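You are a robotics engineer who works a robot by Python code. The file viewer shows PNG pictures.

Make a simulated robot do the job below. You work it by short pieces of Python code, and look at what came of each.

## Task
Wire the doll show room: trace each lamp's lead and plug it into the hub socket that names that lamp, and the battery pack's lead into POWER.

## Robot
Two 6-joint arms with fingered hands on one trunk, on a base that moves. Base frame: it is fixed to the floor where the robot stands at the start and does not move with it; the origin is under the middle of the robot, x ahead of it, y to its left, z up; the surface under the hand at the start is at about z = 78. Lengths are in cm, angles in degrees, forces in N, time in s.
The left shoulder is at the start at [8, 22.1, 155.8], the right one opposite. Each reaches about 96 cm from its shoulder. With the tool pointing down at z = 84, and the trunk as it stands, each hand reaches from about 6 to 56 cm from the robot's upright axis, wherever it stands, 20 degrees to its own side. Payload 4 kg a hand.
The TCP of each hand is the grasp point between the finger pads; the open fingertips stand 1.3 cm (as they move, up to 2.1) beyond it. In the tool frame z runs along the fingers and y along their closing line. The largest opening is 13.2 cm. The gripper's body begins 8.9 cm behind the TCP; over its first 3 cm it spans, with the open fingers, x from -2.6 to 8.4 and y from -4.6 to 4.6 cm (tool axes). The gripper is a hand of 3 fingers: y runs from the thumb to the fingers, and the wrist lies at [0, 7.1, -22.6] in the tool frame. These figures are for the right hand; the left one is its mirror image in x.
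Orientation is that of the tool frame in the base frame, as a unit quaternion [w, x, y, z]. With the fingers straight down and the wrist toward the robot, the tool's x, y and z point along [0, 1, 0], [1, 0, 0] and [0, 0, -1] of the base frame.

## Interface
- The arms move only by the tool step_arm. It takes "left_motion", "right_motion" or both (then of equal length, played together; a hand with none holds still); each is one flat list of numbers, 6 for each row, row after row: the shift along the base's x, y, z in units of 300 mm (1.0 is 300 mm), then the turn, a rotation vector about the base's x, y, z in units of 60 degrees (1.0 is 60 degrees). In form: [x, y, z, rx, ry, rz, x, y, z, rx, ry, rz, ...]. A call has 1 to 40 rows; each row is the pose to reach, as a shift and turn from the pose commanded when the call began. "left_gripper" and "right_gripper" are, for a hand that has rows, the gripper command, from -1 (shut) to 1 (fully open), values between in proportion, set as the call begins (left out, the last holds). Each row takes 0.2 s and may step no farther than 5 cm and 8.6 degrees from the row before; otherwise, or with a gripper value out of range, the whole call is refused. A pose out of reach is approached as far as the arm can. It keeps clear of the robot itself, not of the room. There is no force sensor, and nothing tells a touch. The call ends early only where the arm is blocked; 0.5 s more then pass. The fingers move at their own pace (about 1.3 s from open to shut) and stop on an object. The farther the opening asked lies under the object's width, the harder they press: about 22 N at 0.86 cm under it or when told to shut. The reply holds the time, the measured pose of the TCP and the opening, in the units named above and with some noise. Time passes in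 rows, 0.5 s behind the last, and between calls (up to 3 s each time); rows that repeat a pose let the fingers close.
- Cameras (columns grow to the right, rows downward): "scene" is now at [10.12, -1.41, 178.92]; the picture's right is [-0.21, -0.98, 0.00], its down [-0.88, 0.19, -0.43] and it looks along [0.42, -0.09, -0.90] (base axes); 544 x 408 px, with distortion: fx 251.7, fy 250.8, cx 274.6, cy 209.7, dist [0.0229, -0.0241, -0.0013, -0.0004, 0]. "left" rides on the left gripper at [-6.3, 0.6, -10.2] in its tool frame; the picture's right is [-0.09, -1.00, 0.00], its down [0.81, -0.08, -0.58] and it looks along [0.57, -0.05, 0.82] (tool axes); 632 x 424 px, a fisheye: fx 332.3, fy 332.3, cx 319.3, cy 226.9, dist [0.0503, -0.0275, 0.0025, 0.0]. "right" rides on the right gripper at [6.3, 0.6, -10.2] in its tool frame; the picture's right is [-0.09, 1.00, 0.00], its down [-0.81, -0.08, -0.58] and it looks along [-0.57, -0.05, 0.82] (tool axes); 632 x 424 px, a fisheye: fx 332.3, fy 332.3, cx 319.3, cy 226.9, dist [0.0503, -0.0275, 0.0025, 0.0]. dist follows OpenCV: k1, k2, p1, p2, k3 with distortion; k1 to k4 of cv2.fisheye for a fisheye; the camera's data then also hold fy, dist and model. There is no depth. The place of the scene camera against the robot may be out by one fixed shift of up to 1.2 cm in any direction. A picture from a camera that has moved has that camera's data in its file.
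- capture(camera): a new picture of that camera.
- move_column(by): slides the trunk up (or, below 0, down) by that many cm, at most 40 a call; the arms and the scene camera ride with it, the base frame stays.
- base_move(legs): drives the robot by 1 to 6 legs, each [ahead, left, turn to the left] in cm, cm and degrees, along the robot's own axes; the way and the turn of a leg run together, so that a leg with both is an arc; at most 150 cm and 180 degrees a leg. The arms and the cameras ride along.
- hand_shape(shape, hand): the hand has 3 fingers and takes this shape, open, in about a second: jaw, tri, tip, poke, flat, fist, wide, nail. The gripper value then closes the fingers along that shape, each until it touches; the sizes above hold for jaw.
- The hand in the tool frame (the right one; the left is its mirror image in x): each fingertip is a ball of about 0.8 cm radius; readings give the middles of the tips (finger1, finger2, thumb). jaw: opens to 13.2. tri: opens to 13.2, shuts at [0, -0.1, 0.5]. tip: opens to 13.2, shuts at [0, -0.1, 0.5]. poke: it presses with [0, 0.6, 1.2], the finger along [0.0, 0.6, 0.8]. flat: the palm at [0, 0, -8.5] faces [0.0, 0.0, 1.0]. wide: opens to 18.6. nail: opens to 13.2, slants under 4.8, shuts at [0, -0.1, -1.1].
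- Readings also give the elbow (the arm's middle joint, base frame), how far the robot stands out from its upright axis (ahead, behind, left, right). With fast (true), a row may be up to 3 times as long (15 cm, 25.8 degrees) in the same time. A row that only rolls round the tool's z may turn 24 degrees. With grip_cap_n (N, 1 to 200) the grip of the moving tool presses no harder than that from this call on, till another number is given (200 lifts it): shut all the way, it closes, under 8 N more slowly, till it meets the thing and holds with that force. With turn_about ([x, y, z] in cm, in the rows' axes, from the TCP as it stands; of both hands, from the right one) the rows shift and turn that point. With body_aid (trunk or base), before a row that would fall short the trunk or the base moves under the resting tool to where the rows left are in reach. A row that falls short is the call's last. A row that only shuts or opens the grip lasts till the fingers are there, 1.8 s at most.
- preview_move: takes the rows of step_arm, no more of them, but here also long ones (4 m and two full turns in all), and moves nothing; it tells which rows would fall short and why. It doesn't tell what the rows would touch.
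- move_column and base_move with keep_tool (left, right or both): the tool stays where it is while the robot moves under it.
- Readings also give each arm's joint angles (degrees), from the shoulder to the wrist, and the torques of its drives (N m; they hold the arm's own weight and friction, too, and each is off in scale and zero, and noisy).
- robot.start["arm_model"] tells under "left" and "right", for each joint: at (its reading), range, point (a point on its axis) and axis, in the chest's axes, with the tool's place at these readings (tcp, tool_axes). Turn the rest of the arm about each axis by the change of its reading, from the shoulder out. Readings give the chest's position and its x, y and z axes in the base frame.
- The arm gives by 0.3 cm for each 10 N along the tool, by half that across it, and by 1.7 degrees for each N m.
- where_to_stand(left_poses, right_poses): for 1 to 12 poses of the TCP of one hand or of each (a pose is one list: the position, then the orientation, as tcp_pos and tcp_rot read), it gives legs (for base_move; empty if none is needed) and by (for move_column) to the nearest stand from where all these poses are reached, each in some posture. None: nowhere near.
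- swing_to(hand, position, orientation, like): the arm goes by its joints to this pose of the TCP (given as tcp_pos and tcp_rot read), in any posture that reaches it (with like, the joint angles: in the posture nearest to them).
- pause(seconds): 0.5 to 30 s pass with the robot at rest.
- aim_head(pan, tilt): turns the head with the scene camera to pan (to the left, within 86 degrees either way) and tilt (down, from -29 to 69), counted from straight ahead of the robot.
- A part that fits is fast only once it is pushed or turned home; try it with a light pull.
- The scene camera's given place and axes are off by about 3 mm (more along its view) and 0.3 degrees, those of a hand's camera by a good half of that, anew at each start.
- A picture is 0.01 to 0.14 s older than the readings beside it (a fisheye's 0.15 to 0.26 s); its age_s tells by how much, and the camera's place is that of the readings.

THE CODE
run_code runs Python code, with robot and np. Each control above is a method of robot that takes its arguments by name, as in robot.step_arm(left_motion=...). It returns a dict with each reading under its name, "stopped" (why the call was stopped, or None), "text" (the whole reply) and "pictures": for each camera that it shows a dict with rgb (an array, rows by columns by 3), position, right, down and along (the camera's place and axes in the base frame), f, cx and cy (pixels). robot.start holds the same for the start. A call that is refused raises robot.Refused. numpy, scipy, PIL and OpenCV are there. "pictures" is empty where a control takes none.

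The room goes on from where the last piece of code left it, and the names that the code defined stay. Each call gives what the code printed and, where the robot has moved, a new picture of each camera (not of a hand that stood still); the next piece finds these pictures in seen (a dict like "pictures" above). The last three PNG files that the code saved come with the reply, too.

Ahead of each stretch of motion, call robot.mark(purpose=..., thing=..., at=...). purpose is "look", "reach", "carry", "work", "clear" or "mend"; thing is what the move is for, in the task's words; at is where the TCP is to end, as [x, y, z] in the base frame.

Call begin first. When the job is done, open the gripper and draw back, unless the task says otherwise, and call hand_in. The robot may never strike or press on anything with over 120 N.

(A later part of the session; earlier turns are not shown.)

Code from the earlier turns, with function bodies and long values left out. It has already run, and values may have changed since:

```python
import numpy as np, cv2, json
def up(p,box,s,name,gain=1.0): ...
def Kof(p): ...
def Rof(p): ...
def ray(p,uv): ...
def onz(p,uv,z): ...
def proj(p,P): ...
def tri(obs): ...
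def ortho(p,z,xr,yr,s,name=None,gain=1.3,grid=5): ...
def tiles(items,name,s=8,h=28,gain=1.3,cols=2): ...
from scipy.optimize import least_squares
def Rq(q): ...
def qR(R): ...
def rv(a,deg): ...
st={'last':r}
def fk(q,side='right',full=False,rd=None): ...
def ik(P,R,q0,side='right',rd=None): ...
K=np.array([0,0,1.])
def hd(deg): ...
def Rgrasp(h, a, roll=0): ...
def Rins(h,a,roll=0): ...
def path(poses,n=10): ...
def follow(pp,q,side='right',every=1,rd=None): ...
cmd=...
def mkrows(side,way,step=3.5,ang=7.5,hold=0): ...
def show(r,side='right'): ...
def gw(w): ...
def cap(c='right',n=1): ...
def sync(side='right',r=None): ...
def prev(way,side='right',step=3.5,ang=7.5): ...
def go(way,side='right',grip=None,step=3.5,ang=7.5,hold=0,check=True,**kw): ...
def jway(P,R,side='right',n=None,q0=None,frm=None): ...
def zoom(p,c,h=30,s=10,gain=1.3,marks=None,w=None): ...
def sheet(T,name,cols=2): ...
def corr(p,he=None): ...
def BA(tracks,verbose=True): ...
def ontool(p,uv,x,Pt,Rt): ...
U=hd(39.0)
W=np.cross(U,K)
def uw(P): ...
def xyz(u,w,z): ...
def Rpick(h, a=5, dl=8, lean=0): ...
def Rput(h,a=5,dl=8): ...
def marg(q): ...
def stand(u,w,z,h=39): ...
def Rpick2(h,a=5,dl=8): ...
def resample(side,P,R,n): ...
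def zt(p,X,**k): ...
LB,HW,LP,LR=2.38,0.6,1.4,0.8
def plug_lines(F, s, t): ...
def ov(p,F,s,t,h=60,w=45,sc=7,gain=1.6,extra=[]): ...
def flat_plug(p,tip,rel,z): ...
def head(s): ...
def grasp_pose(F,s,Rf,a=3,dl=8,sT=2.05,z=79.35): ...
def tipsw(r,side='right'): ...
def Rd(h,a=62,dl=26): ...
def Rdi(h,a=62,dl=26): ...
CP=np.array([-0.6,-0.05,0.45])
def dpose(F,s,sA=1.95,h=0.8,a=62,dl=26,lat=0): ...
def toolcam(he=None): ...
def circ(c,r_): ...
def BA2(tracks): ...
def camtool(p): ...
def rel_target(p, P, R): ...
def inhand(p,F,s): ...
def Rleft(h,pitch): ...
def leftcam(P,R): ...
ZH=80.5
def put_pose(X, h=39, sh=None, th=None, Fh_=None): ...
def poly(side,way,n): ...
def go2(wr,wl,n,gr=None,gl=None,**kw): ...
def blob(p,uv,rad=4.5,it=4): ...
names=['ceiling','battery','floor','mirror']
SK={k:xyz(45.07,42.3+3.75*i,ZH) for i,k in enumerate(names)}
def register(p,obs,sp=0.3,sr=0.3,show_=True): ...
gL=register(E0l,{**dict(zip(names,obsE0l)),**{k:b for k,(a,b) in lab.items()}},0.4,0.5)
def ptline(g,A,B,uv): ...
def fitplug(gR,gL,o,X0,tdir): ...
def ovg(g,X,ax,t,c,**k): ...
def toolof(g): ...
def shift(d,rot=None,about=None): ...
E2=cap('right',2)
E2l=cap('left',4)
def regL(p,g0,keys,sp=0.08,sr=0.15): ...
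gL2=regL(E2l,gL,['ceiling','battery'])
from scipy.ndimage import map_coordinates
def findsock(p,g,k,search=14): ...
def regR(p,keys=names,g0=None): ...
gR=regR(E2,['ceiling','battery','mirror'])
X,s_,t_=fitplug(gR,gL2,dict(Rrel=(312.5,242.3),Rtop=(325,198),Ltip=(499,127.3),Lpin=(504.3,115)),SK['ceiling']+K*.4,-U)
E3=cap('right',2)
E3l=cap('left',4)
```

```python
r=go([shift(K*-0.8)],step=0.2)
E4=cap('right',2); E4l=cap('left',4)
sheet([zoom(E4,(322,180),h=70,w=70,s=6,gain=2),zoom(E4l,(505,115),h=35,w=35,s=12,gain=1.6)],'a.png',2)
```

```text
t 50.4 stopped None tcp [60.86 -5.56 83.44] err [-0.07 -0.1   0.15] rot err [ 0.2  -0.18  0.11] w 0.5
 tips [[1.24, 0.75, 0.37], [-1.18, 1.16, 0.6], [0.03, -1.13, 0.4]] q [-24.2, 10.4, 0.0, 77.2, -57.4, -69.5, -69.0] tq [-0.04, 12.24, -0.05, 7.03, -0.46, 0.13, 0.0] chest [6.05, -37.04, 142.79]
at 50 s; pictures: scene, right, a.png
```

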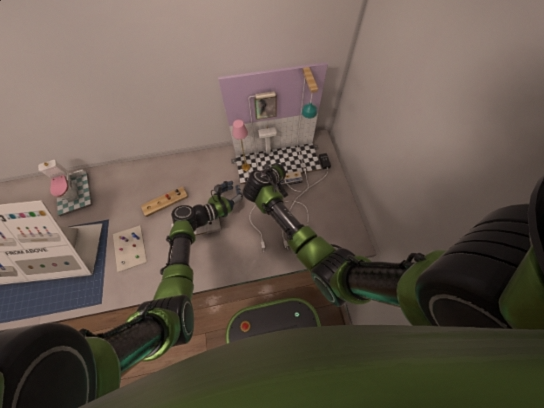

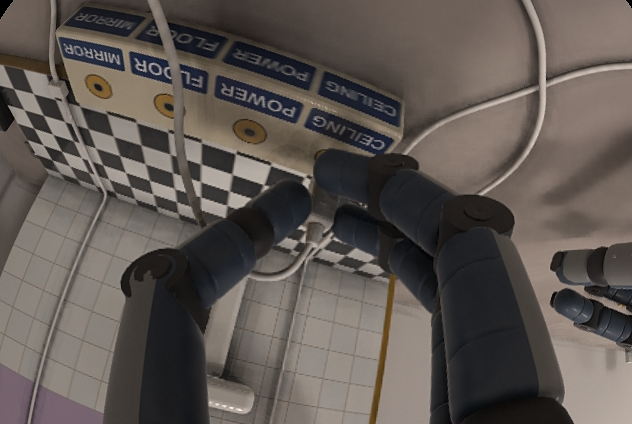

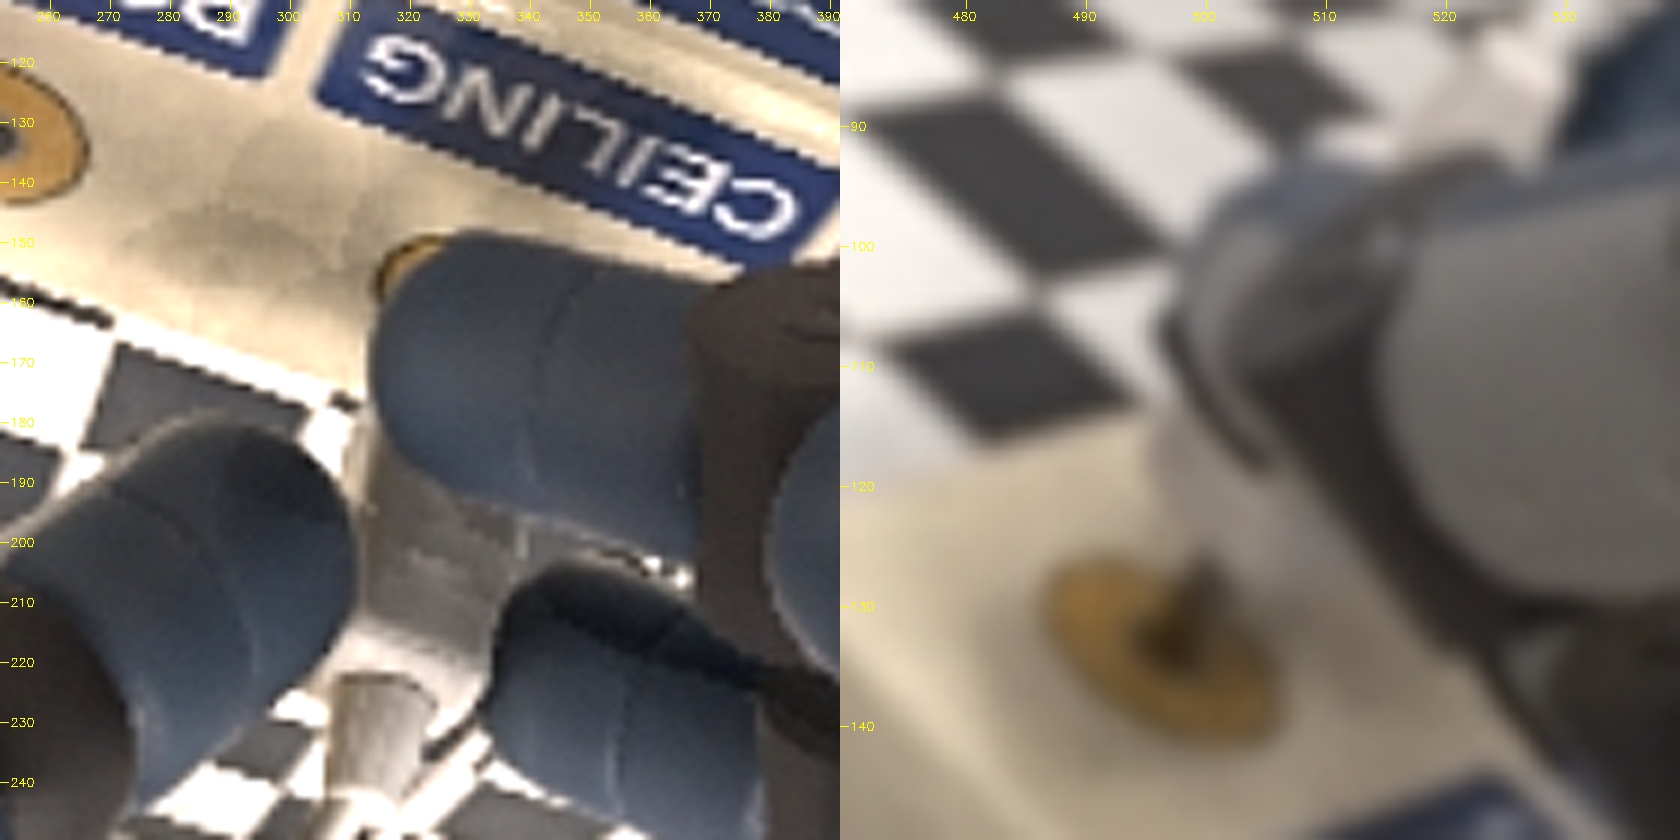

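```python
r=go([shift(K*-0.7+U*0.04)],step=0.2)
E5=cap('right',2); E5l=cap('left',4)
sheet([zoom(E5,(322,190),h=70,w=70,s=6,gain=2),zoom(E5l,(505,115),h=35,w=35,s=12,gain=1.6)],'a.png',2)
```

```text
t 51.7 stopped None tcp [61.   -5.46 82.72] err [ 0.04 -0.02  0.13] rot err [ 0.05 -0.15  0.09] w 0.45
 tips [[1.24, 0.75, 0.37], [-1.16, 0.95, 0.54], [-0.02, -1.05, 0.29]] q [-24.3, 10.7, 0.0, 75.6, -57.8, -68.9, -67.9] tq [-0.08, 11.95, 0.05, 7.71, -0.62, 0.1, 0.03] chest [6.06, -37.03, 142.79]
at 52 s; pictures: scene, right, a.png
```

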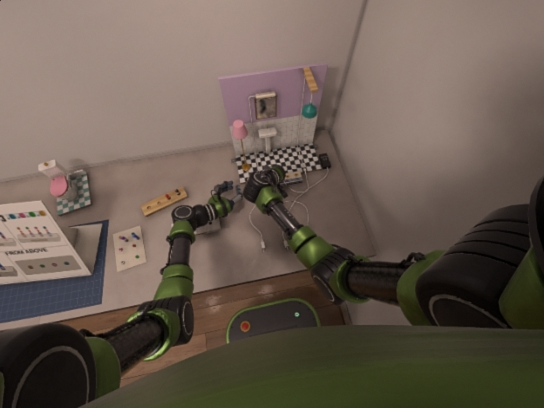

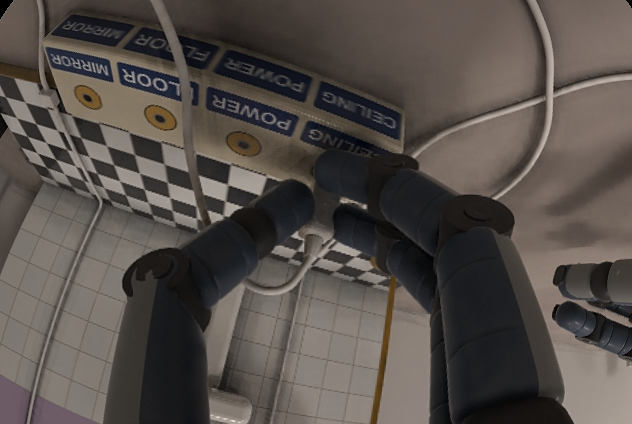

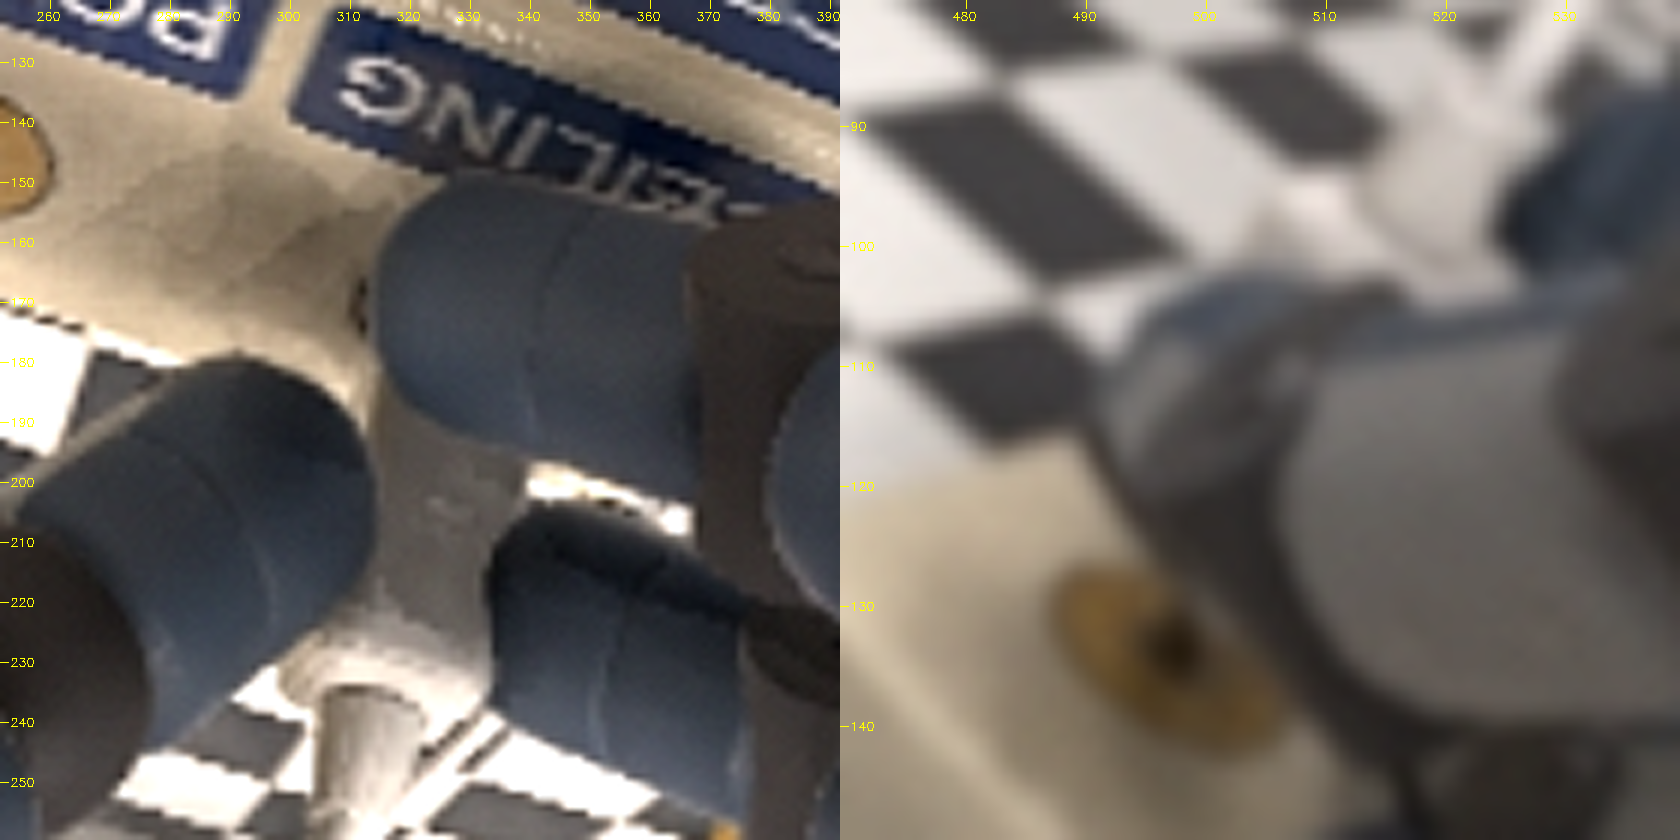

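```python
def fitin(gR,gL,o,k):
    def unpack(x):
        s=K+U*x[1]+W*x[2]; s/=np.linalg.norm(s); t=-U+s*(U@s); return SK[k]-s*x[0],s,t/np.linalg.norm(t)
    def f(x):
        X,s,t=unpack(x); F=X+s*LP; E=F+s*(LB+LR); res=[]
        if 'Rrel' in o: res+=list((proj(gR,E)-o['Rrel'])/0.8)
        if 'Lrel' in o: res+=list((proj(gL,E)-o['Lrel'])/1.0)
        return np.r_[res,x[1]/0.08,x[2]/0.08]
    s_=least_squares(f,[0.7,0,0]); print('depth %.2f'%s_.x[0],'lean',np.degrees(s_.x[1:]).round(1),'res',s_.fun.round(1)); return unpack(s_.x)
def tipsin(g,r,X,s,t):
    Pc,Rc=toolof(g); tw=np.array(r['right_fingertips'])@Rc.T+Pc; Fw=X+s*LP
    print('tips B,A,T (s,t,lat)',np.c_[(tw-Fw)@s,(tw-Fw)@t,(tw-Fw)@np.cross(s,t)].round(2).tolist(),'B above hub %.2f'%(tw[0,2]-0.8-ZH))
gR=regR(E5,['battery','floor','mirror']); gL5=dict(gL2); gL5['rgb']=E5l['rgb']
X,s_,t_=fitin(gR,gL5,dict(Rrel=(310.5,254.5),Lrel=(521.5,88.5)),'ceiling'); tipsin(gR,r,X,s_,t_)
sheet([ovg(gR,X,s_,t_,(322,205),h=70,w=70,s=6,gain=2),ovg(gL5,X,s_,t_,(505,110),h=35,w=35,s=12,gain=1.6)],'a.png',2)
```

```text
{'battery': [242.9, 144.7], 'floor': [159.4, 118.3], 'mirror': [87.2, 97.8]}
reg [-0.11  0.01  0.08 -0.   -0.03 -0.01] res 0.06
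depth 0.87 lean [ 0.9 -0.2] res [-0.2  0.3 -0.2  0.7  0.2 -0. ]
tips B,A,T (s,t,lat) [[0.7, 2.2, 0.23], [1.59, 0.34, -1.02], [1.75, 0.59, 1.28]] B above hub 0.46
at 52 s; pictures: a.png
```

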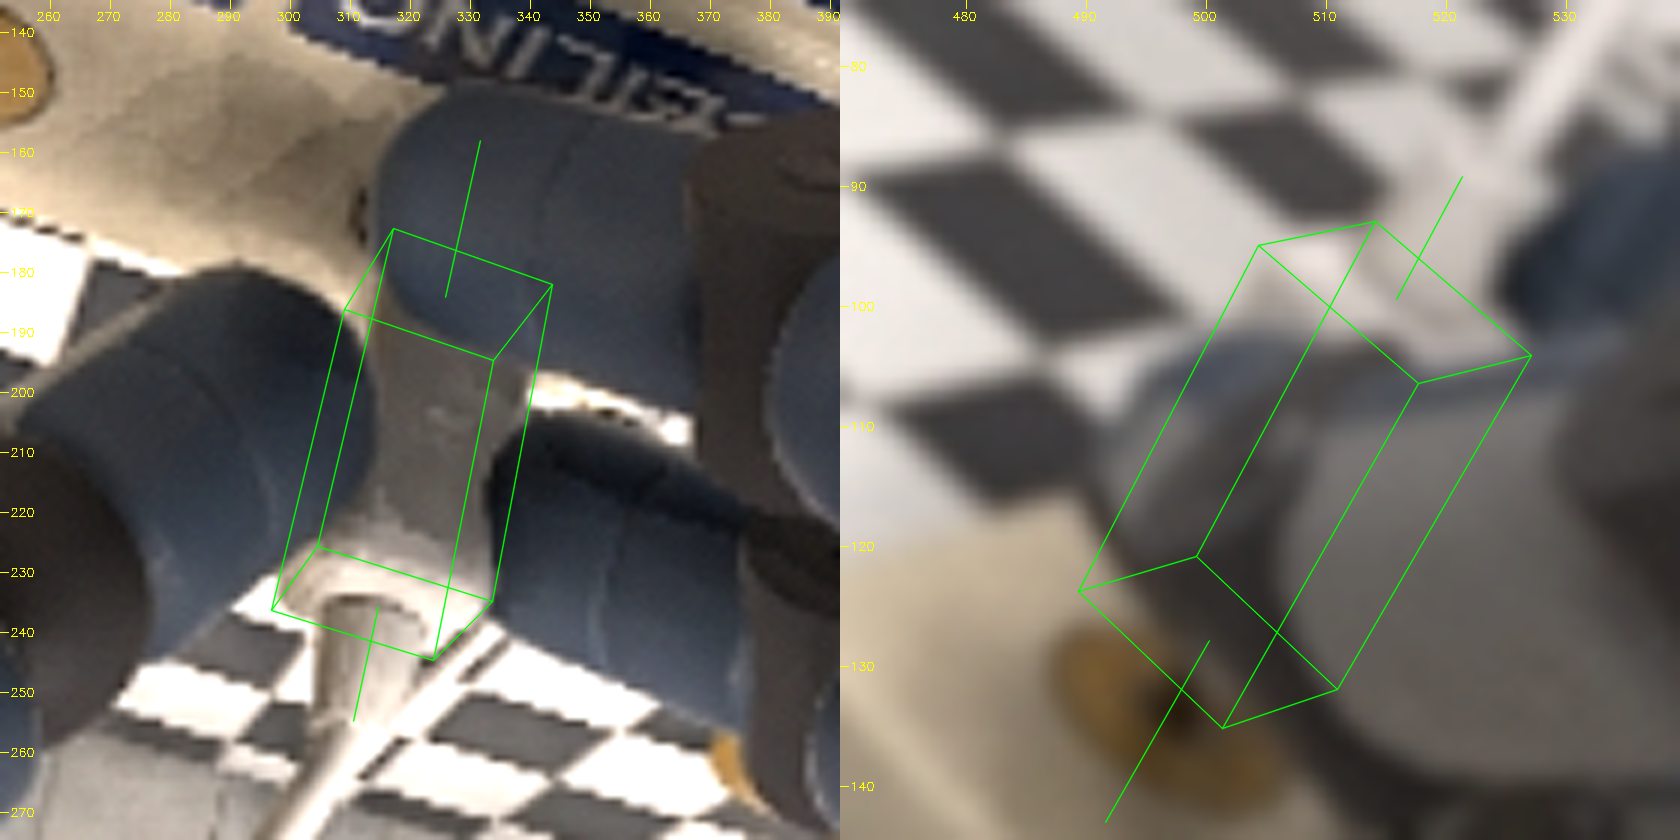

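```python
Pc,Rc=toolof(gR); Cw=Pc+Rc@np.array([-0.6,-0.05,0.42]); Fw=X+s_*LP
Ct=Fw+s_*1.85+t_*0.05
rot=rv(W,-8)   # top of the hand toward the room
print(uw(Ct-Cw), uw(rot@Rc[:,2]), uw(Rc[:,2]))
robot.mark(purpose='mend',thing="ceiling lamp's plug",at=list(map(float,cmd['right'][0]+Ct-Cw)))
w0=cmd['right']
r=go([w0,w0,shift((Ct-Cw)*0.5,rv(W,-4),Cw-Pc),shift(Ct-Cw,rot,Cw-Pc)],grip=gw(1.4))
E6=cap('right',2); E6l=cap('left',3)
gR=regR(E6,['battery','floor','mirror']); gL6=dict(gL2); gL6['rgb']=E6l['rgb']; tipsin(gR,r,X,s_,t_)
sheet([ovg(gR,X,s_,t_,(322,195),h=70,w=70,s=6,gain=2),ovg(gL6,X,s_,t_,(505,110),h=35,w=35,s=12,gain=1.6)],'a.png',2)
```

```text
[ 0.4  -0.13  0.17] [ 0.37  0.01 -0.93] [ 0.5   0.01 -0.87]
t 53.5 stopped None tcp [61.14 -5.05 82.88] err [-0.07  0.02  0.02] rot err [ 0.07 -0.07  0.13] w 1.34
 tips [[1.16, 1.47, 0.62], [-1.17, 1.55, 0.51], [-0.04, -1.56, 0.46]] q [-22.9, 15.1, 0.0, 73.1, -51.7, -72.8, -76.7] tq [0.07, 13.76, -0.26, 8.91, -0.68, 0.01, 0.07] chest [6.09, -37.0, 142.79]
{'battery': [240.8, 140.6], 'floor': [156.1, 114.3], 'mirror': [84.8, 94.1]}
reg [-0.06  0.02  0.01  0.07 -0.22 -0.02] res 0.57
tips B,A,T (s,t,lat) [[0.66, 1.95, -0.59], [1.54, 0.09, -1.69], [1.75, -0.22, 1.59]] B above hub 0.41
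at 54 s; pictures: scene, right, a.png
```

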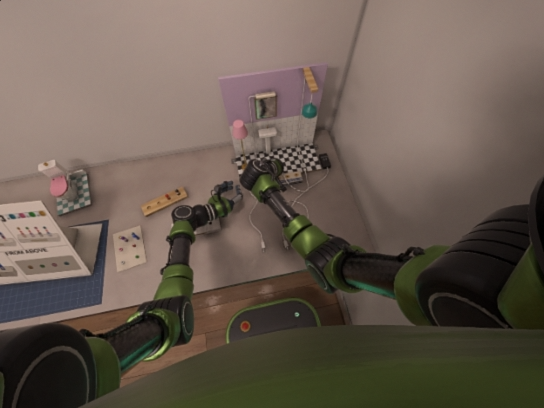

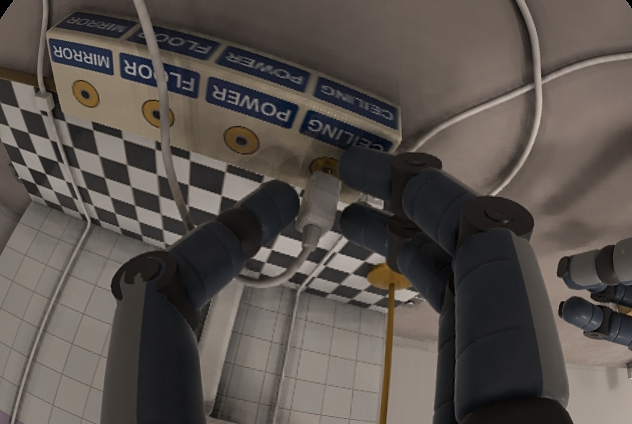

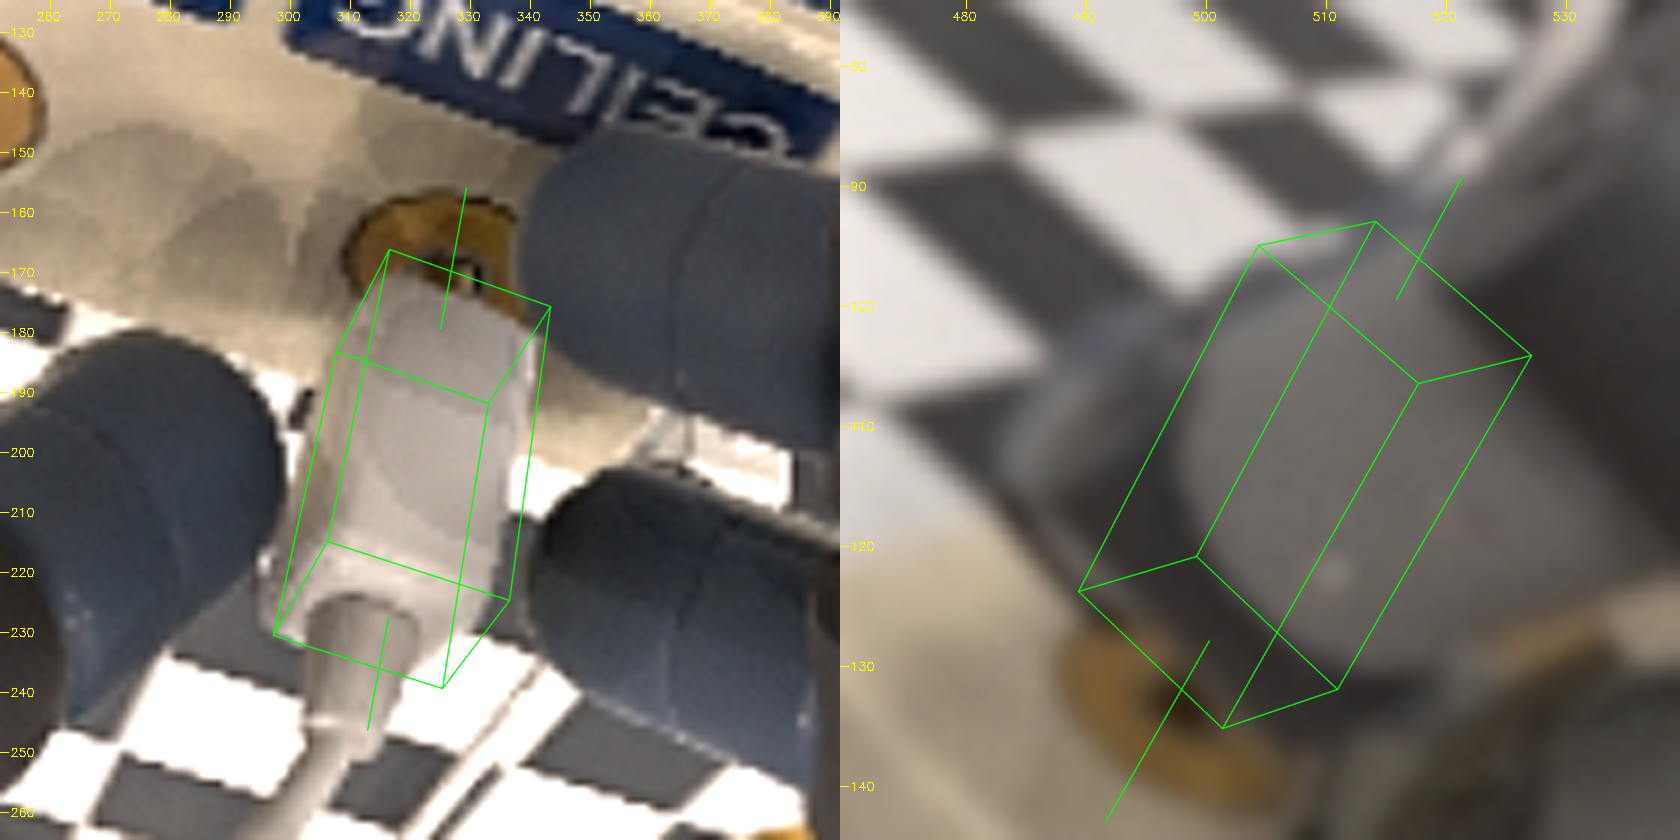

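```python
r=go([shift(K*0.2)])
robot.mark(purpose='work',thing="ceiling lamp's plug into CEILING",at=list(map(float,cmd['right'][0]-K*0.7)))
r=go([cmd['right']],grip=-1,hold=2,grip_cap_n=22)
E7=cap('right',1)
r=go([shift(K*-0.7)],step=0.18)
E8=cap('right',2); E8l=cap('left',3)
gR=regR(E8,['battery','floor','mirror'])
sheet([zoom(E7,(322,195),h=70,w=70,s=5,gain=2),zoom(E8,(322,195),h=70,w=70,s=5,gain=2),zoom(E8l,(505,115),h=35,w=35,s=10,gain=1.6)],'a.png',3)
```

```text
t 54.0 stopped None tcp [61.07 -5.14 83.04] err [-0.14 -0.07 -0.02] rot err [ 0.07 -0.07  0.13] w 1.34
 tips [[1.16, 1.47, 0.62], [-1.17, 1.55, 0.51], [-0.04, -1.56, 0.46]] q [-22.8, 14.9, 0.0, 73.5, -51.6, -73.0, -76.9] tq [-0.23, 14.32, -0.51, 8.74, -0.61, 0.05, -0.03] chest [6.1, -37.0, 142.79]
t 55.4 stopped None tcp [61.33 -5.17 82.95] err [ 0.12 -0.1  -0.11] rot err [ 0.07 -0.07  0.13] w 0.17
 tips [[1.26, -0.31, 0.21], [-1.24, 1.14, 0.65], [0.03, -0.87, 0.25]] q [-22.8, 15.1, 0.0, 73.3, -51.6, -73.0, -76.9] tq [-0.76, 15.02, 0.19, 9.06, -0.52, 0.3, 0.07] chest [6.12, -37.01, 142.79]
t 56.8 stopped None tcp [61.24 -5.08 82.78] err [ 0.03 -0.01  0.42] rot err [ 0.37 -0.29  0.05] w 0.25
 tips [[1.18, -0.43, 0.18], [-1.19, 1.08, 0.51], [-0.01, -0.92, 0.24]] q [-22.8, 15.1, 0.0, 72.8, -52.0, -72.5, -76.1] tq [-2.68, 9.91, -0.04, 4.14, 0.87, -0.24, -0.26] chest [6.02, -37.14, 142.82]
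{'battery': [241.8, 140.5], 'floor': [157.8, 114.4], 'mirror': [85.4, 94.2]}
reg [-0.01  0.06  0.02 -0.01 -0.05  0.06] res 0.09
at 57 s; pictures: scene, right
```

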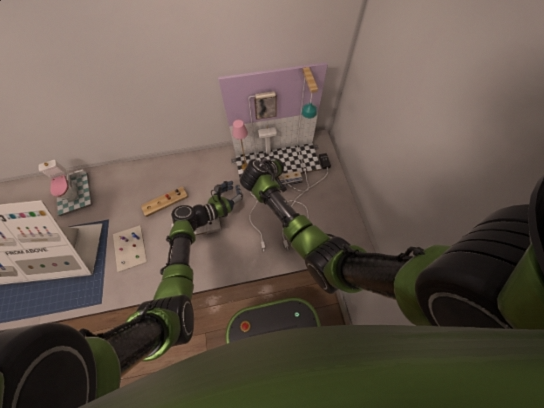

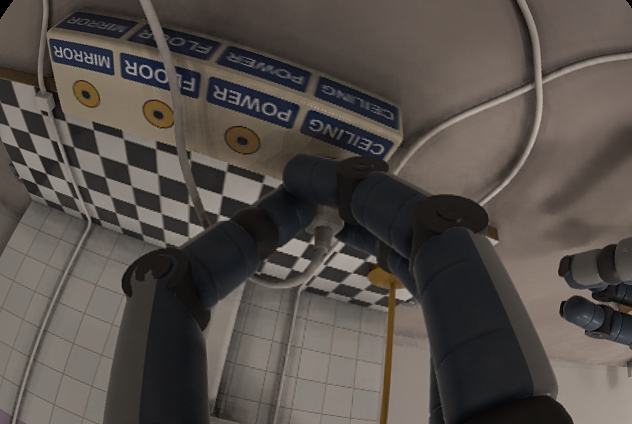

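```python
sheet([zoom(E7,(322,205),h=70,w=70,s=5,gain=2),zoom(E8,(322,205),h=70,w=70,s=5,gain=2)],'a.png',2)
sheet([zoom(E8l,(515,115),h=50,w=65,s=9,gain=1.8)],'b.png',1)
Pc,Rc=toolof(gR); tw=np.array(r['right_fingertips'])@Rc.T+Pc; print(uw(tw-SK['ceiling']))
def jac_force(r,r0_,side='right'):
    q=np.array(r[side+'_joint angles']); idx=[0,1,3,4,5,6]; J=[]
    for i in idx:
        d=q.copy(); d[i]+=0.1; J.append((fk(d,side)[0]-fk(q,side)[0])/100/np.radians(0.1))
    dt=(np.array(r[side+'_joint torques'])-np.array(r0_))[idx]; w=np.array([1,1,1.3,3,3,5.])
    return np.linalg.lstsq(np.array(J)*w[:,None],dt*w,rcond=None)[0]
print('force by the hand (u,w,z)',uw(jac_force(r,[-0.3,14.3,-0.2,8.8,-0.6,0.1,0.03])))
```

```text
[[-1.36  1.17  1.98]
 [ 0.11 -1.24  2.21]
 [-0.15  1.08  2.41]]
force by the hand (u,w,z) [-1.41 -2.98 -9.26]
at 57 s; pictures: a.png, b.png
```

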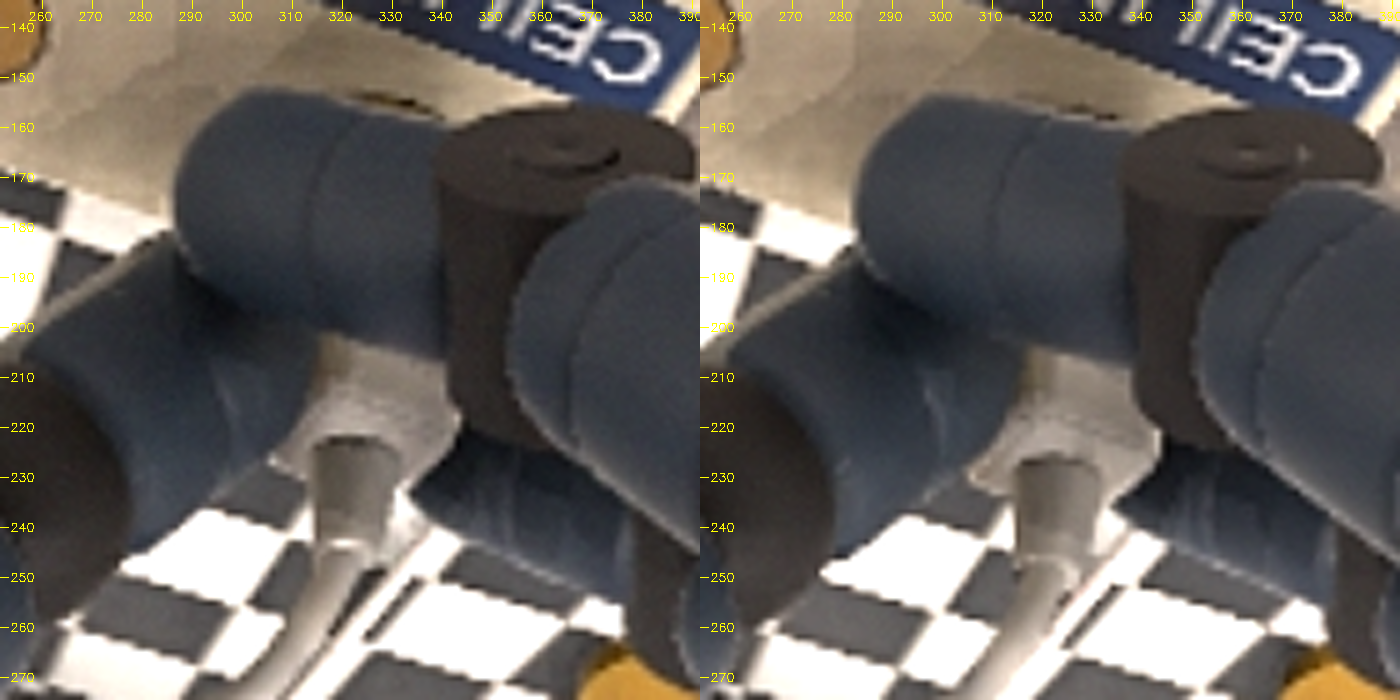

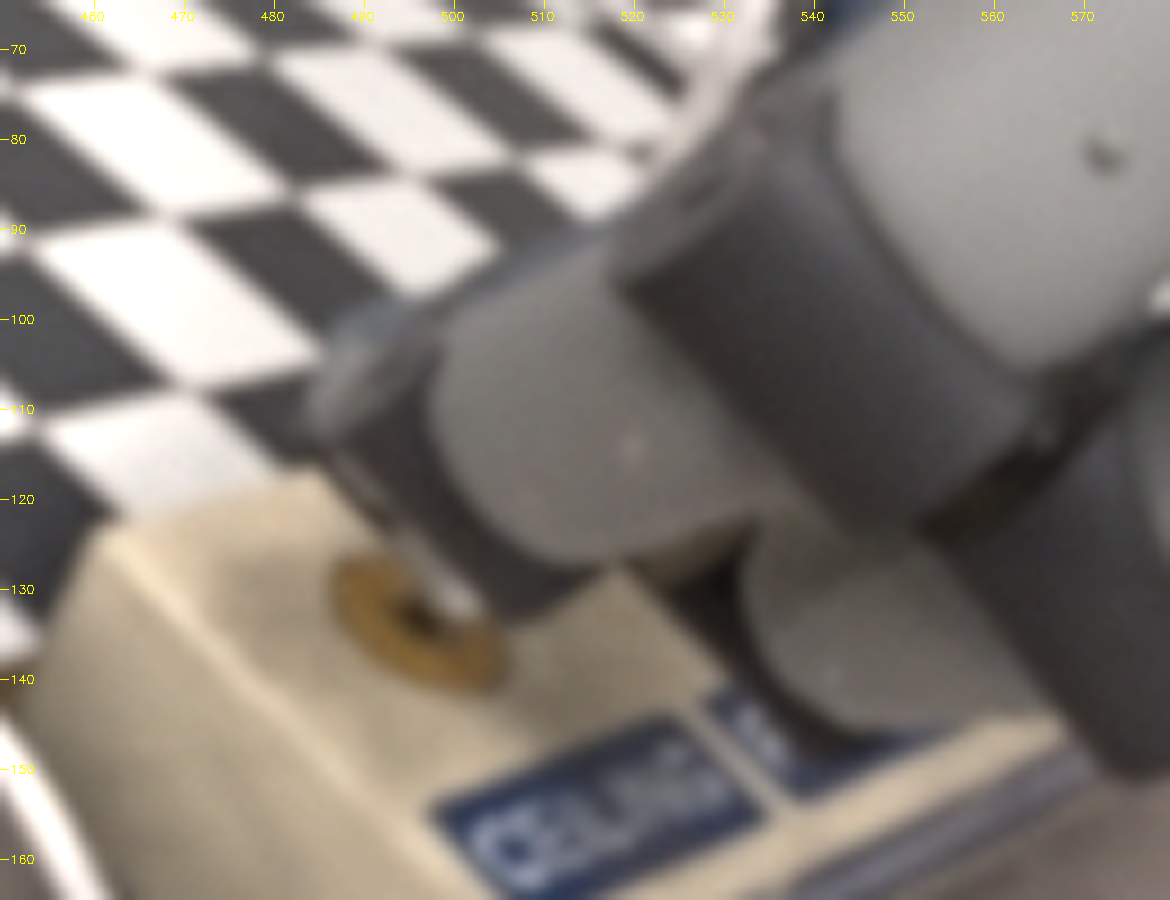

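```python
X,s_,t_=fitin(gR,gL2,dict(Rrel=(320.5,247.5)),'ceiling')
sheet([ovg(gR,X,s_,t_,(322,205),h=70,w=70,s=6,gain=2)],'a.png',1)
print(uw(s_), uw(X+s_*3.3-SK['ceiling']))
```

```text
depth 0.81 lean [-1.  -3.3] res [-0.1 -0.  -0.2 -0.7]
[-0.02 -0.06  1.  ] [-0.04 -0.14  2.48]
at 57 s; pictures: a.png
```

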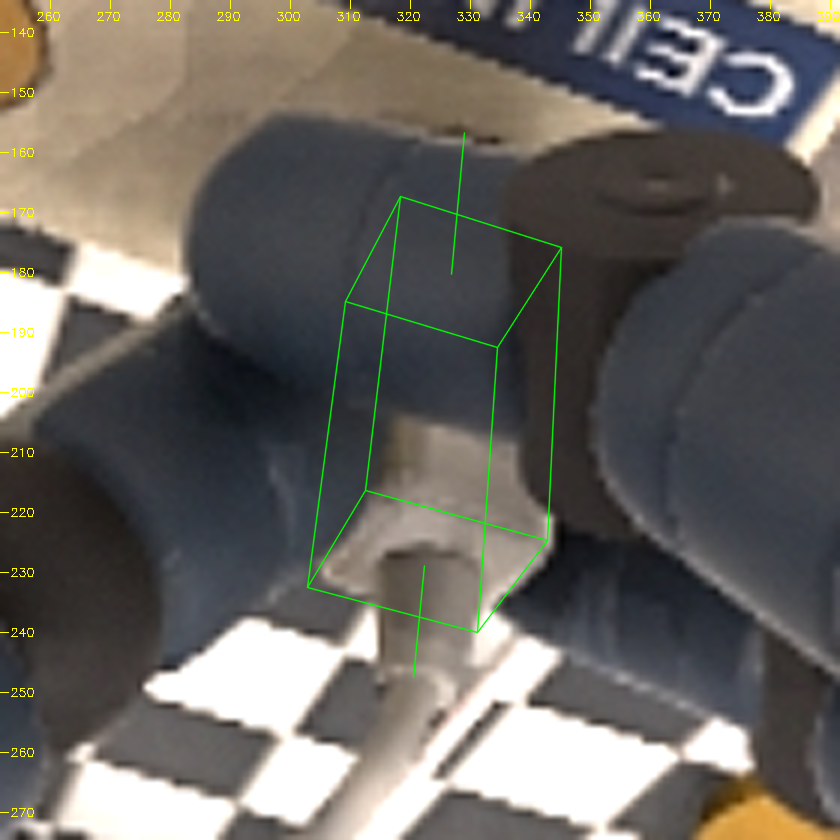

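```python
T0=[-0.3,14.3,-0.2,8.8,-0.6,0.1,0.03]
r=go([shift(W*0.25+U*0.05),shift(W*0.25+U*0.05-K*0.2)],hold=1)
print('force',uw(jac_force(r,T0)))
E9=cap('right',2); E9l=cap('left',3)
gR=regR(E9,['battery','floor','mirror']); Pc,Rc=toolof(gR); print(uw(np.array(r['right_fingertips'])@Rc.T+Pc-SK['ceiling']))
sheet([zoom(E9,(322,205),h=70,w=70,s=6,gain=2),zoom(E9l,(505,115),h=35,w=35,s=12,gain=1.8)],'a.png',2)
```

```text
t 57.5 stopped None tcp [61.35 -5.15 82.8 ] err [-0.05  0.08  0.64] rot err [ 0.41 -0.41  0.21] w 0.26
 tips [[1.18, -0.43, 0.18], [-1.19, 1.08, 0.51], [0.02, -0.74, 0.2]] q [-22.6, 15.1, 0.0, 72.6, -51.8, -72.1, -76.2] tq [-0.5, 9.07, -0.18, 3.95, 0.29, -0.34, -0.31] chest [6.0, -37.1, 142.81]
force [  0.67   0.26 -10.76]
{'battery': [243.4, 140.9], 'floor': [158.9, 114.6], 'mirror': [85.9, 94.2]}
reg [-0.07  0.07  0.03 -0.02 -0.03  0.03] res 0.04
[[-1.33  1.24  1.96]
 [ 0.14 -1.16  2.19]
 [-0.23  1.01  2.38]]
at 58 s; pictures: scene, a.png
```

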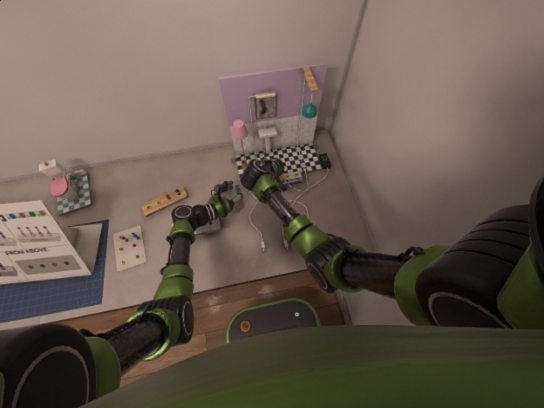

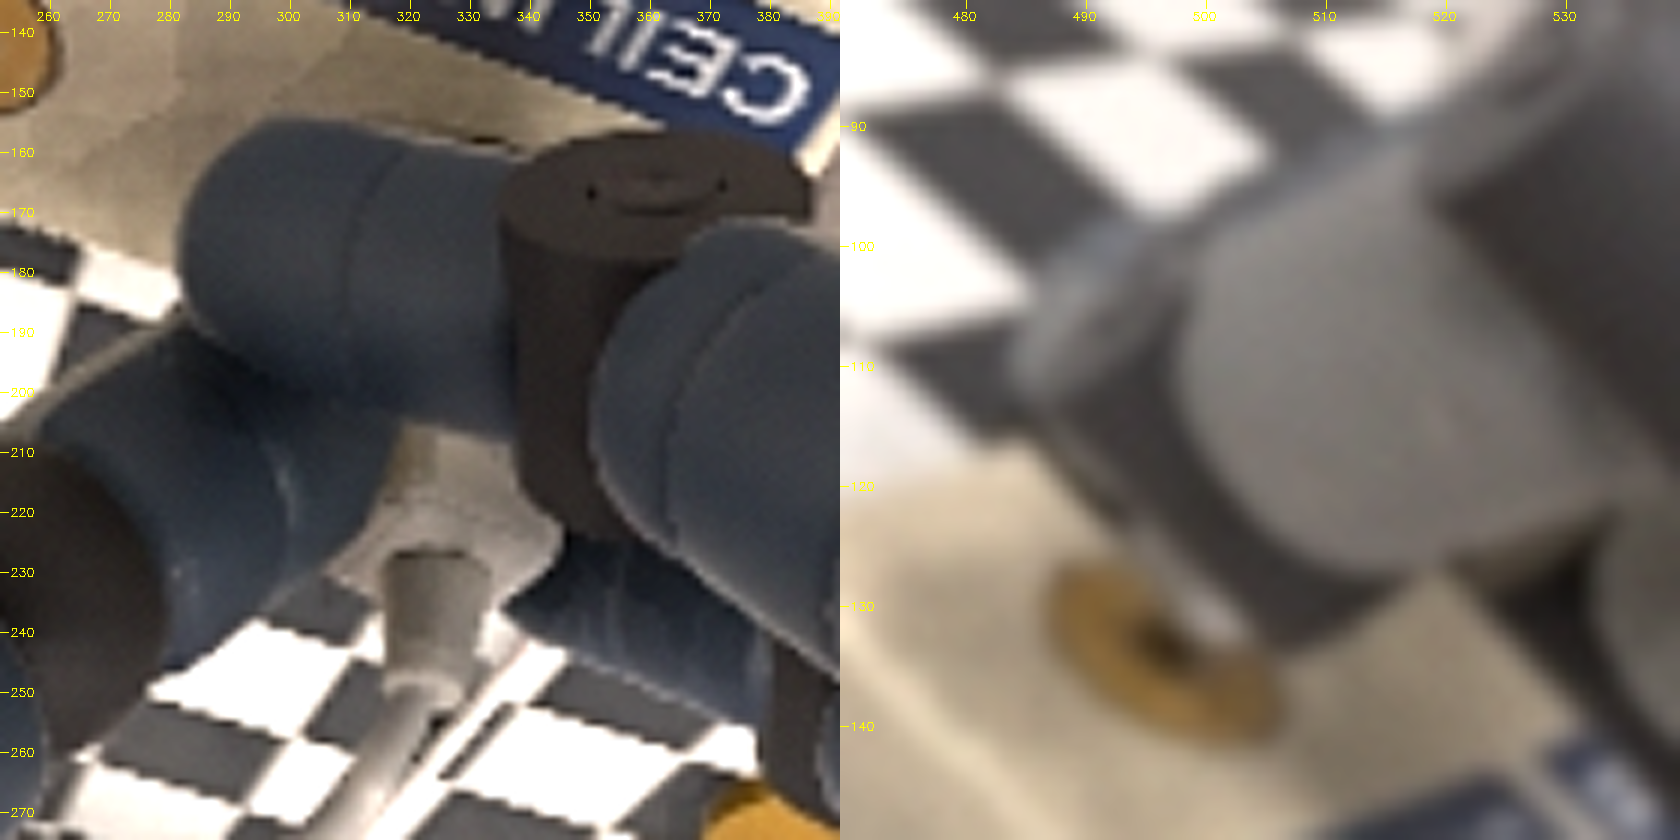

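```python
Cw=Pc+Rc@np.array([-0.6,0.15,0.36])
rot=rv(U,3); print(uw(rot@W))
r=go([shift(W*0.1-K*0.1,rot,Cw-Pc),shift(W*0.1-K*0.55,rot,Cw-Pc)+(0.15,)])
print('force',uw(jac_force(r,T0)))
E10=cap('right',2); E10l=cap('left',3)
gR=regR(E10,['battery','floor','mirror']); Pc,Rc=toolof(gR); print(uw(np.array(r['right_fingertips'])@Rc.T+Pc-SK['ceiling']))
sheet([zoom(E10,(322,205),h=70,w=70,s=6,gain=2),zoom(E10l,(505,115),h=35,w=35,s=12,gain=1.8)],'a.png',2)
```

```text
[-0.    1.   -0.05]
t 58.5 stopped None tcp [61.41 -5.14 82.17] err [-0.06  0.18  0.58] rot err [ 0.13 -0.3   0.16] w 0.3
 tips [[1.18, -0.43, 0.18], [-1.22, 1.23, 0.47], [0.02, -0.74, 0.2]] q [-21.3, 14.5, 0.0, 73.1, -49.2, -70.3, -76.3] tq [0.17, 9.18, -0.36, 4.21, -0.07, -0.39, -0.38] chest [5.99, -37.11, 142.81]
force [  1.04   1.25 -10.32]
{'battery': [239.5, 152.8], 'floor': [150.1, 128.5], 'mirror': [72.4, 109.4]}
reg [-0.15  0.04  0.02 -0.03 -0.01  0.03] res 0.04
[[-1.28  1.36  1.34]
 [ 0.14 -1.18  1.72]
 [-0.18  1.14  1.77]]
at 59 s; pictures: scene, right, a.png
```

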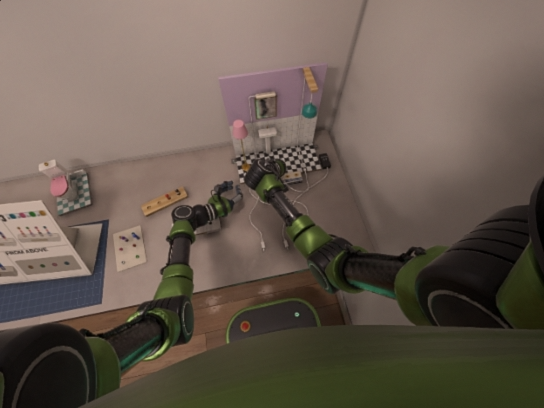

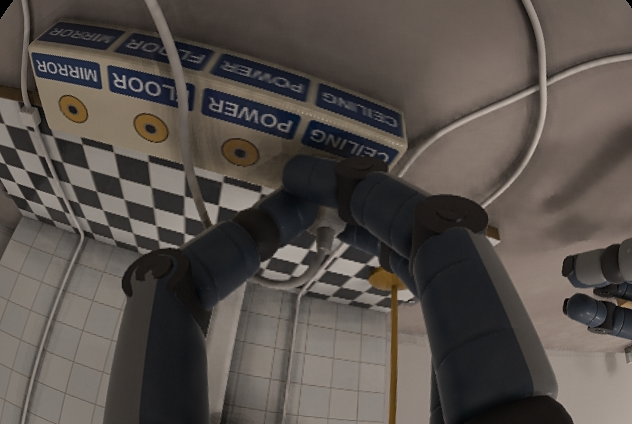

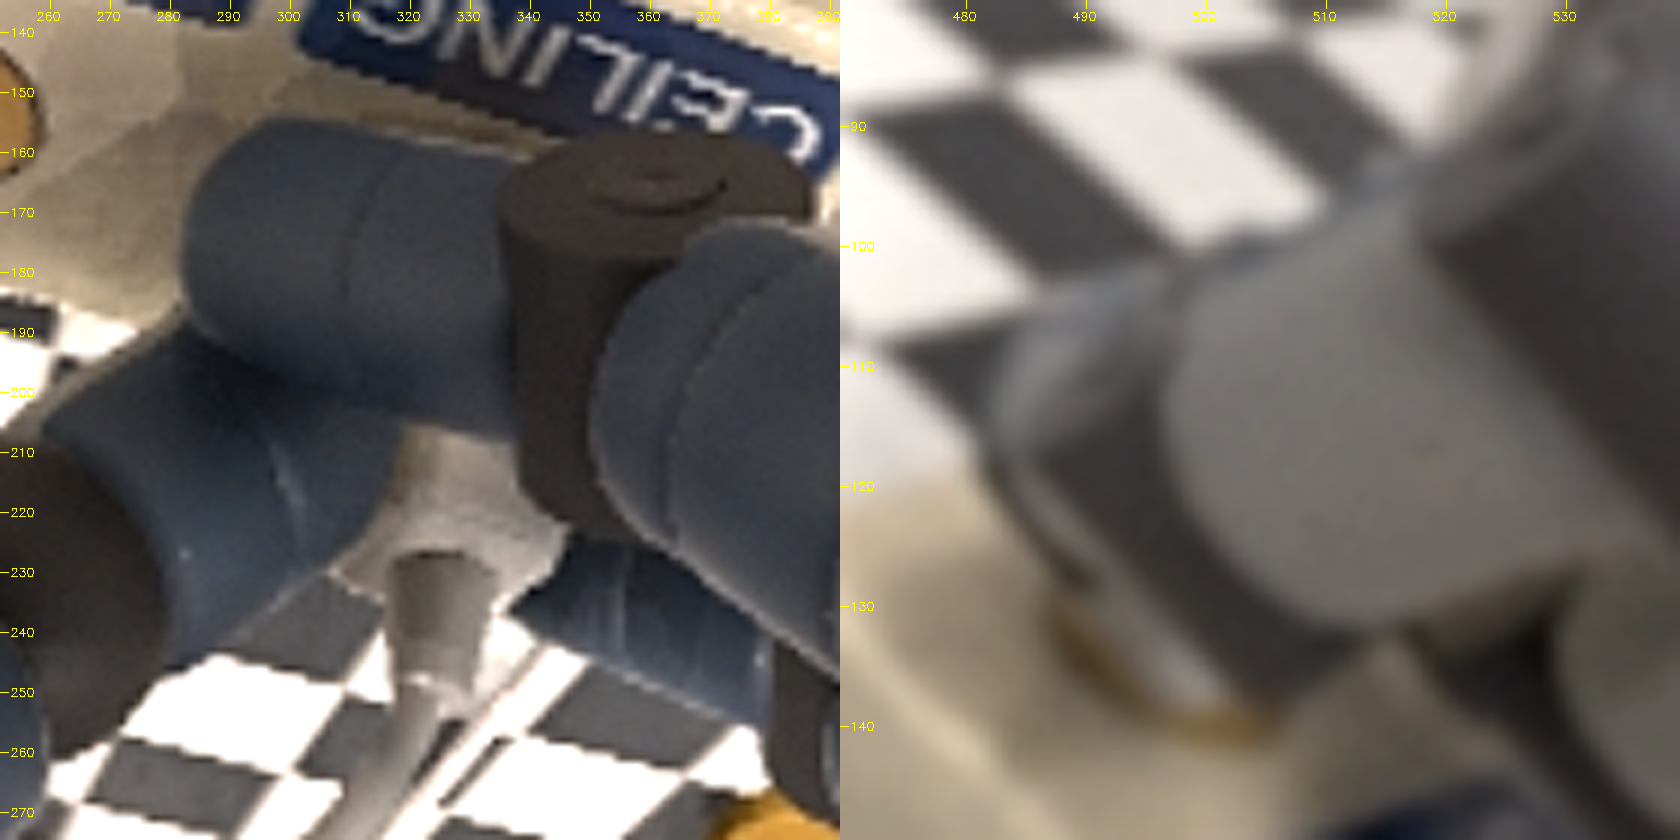

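```python
X,s_,t_=fitin(gR,gL2,dict(Rrel=(324,249.5)),'ceiling')
def state(tag,keys=('battery','floor','mirror'),k='ceiling'):
    p=cap('right',1); g=regR(p,list(keys)); Pc,Rc=toolof(g); print(tag,'force',uw(jac_force(st['last'],T0)),'pinch',uw(Pc+Rc@CP-SK[k])); return g
g0=state('before')
r=go([shift(K*-0.35)],step=0.18); g1=state('pressed')
r=go([shift(K*1.1)],step=0.3); g2=state('pulled')
sheet([zoom(g,(322,205),h=70,w=55,s=5,gain=2) for g in(g0,g1,g2)],'a.png',3)
```

```text
depth 1.33 lean [-0.3 -1. ] res [-0.  -0.  -0.1 -0.2]
{'battery': [239.5, 152.8], 'floor': [150.1, 128.5], 'mirror': [72.4, 109.4]}
reg [-0.15  0.04  0.02 -0.02 -0.02  0.03] res 0.04
before force [  1.04   1.25 -10.32] pinch [0.15 0.25 1.67]
t 59.4 stopped None tcp [61.45 -5.09 82.05] err [-0.02  0.23  0.81] rot err [ 0.46 -0.36  0.1 ] w 0.36
 tips [[1.18, -0.43, 0.18], [-1.19, 1.13, 0.44], [0.02, -0.74, 0.2]] q [-21.3, 14.6, 0.0, 72.7, -49.2, -69.9, -75.8] tq [-0.82, 5.91, -0.2, 2.01, 1.08, -0.17, -0.36] chest [5.93, -37.27, 142.88]
{'battery': [239.1, 154.9], 'floor': [149.0, 130.6], 'mirror': [71.0, 111.5]}
reg [-0.05  0.04 -0.08  0.03 -0.01 -0.15] res 0.07
pressed force [  2.47  -1.46 -17.77] pinch [0.14 0.26 1.57]
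t 60.7 stopped None tcp [61.46 -5.36 82.32] err [-0.01 -0.04 -0.02] rot err [0.2  0.01 0.21] w 0.22
 tips [[1.22, -0.18, 0.14], [-1.29, 1.22, 0.62], [0.02, -0.85, 0.26]] q [-21.2, 14.3, 0.0, 73.8, -48.7, -70.7, -76.9] tq [-0.1, 14.93, 0.09, 8.4, -0.97, 0.0, 0.0] chest [6.11, -37.01, 142.88]
{'battery': [240.3, 153.0], 'floor': [151.2, 128.9], 'mirror': [73.5, 110.2]}
reg [-0.18  0.07  0.05 -0.04 -0.01  0.03] res 0.06
pulled force [0.57 1.08 0.07] pinch [0.1  0.28 1.74]
at 61 s; pictures: scene, a.png
```

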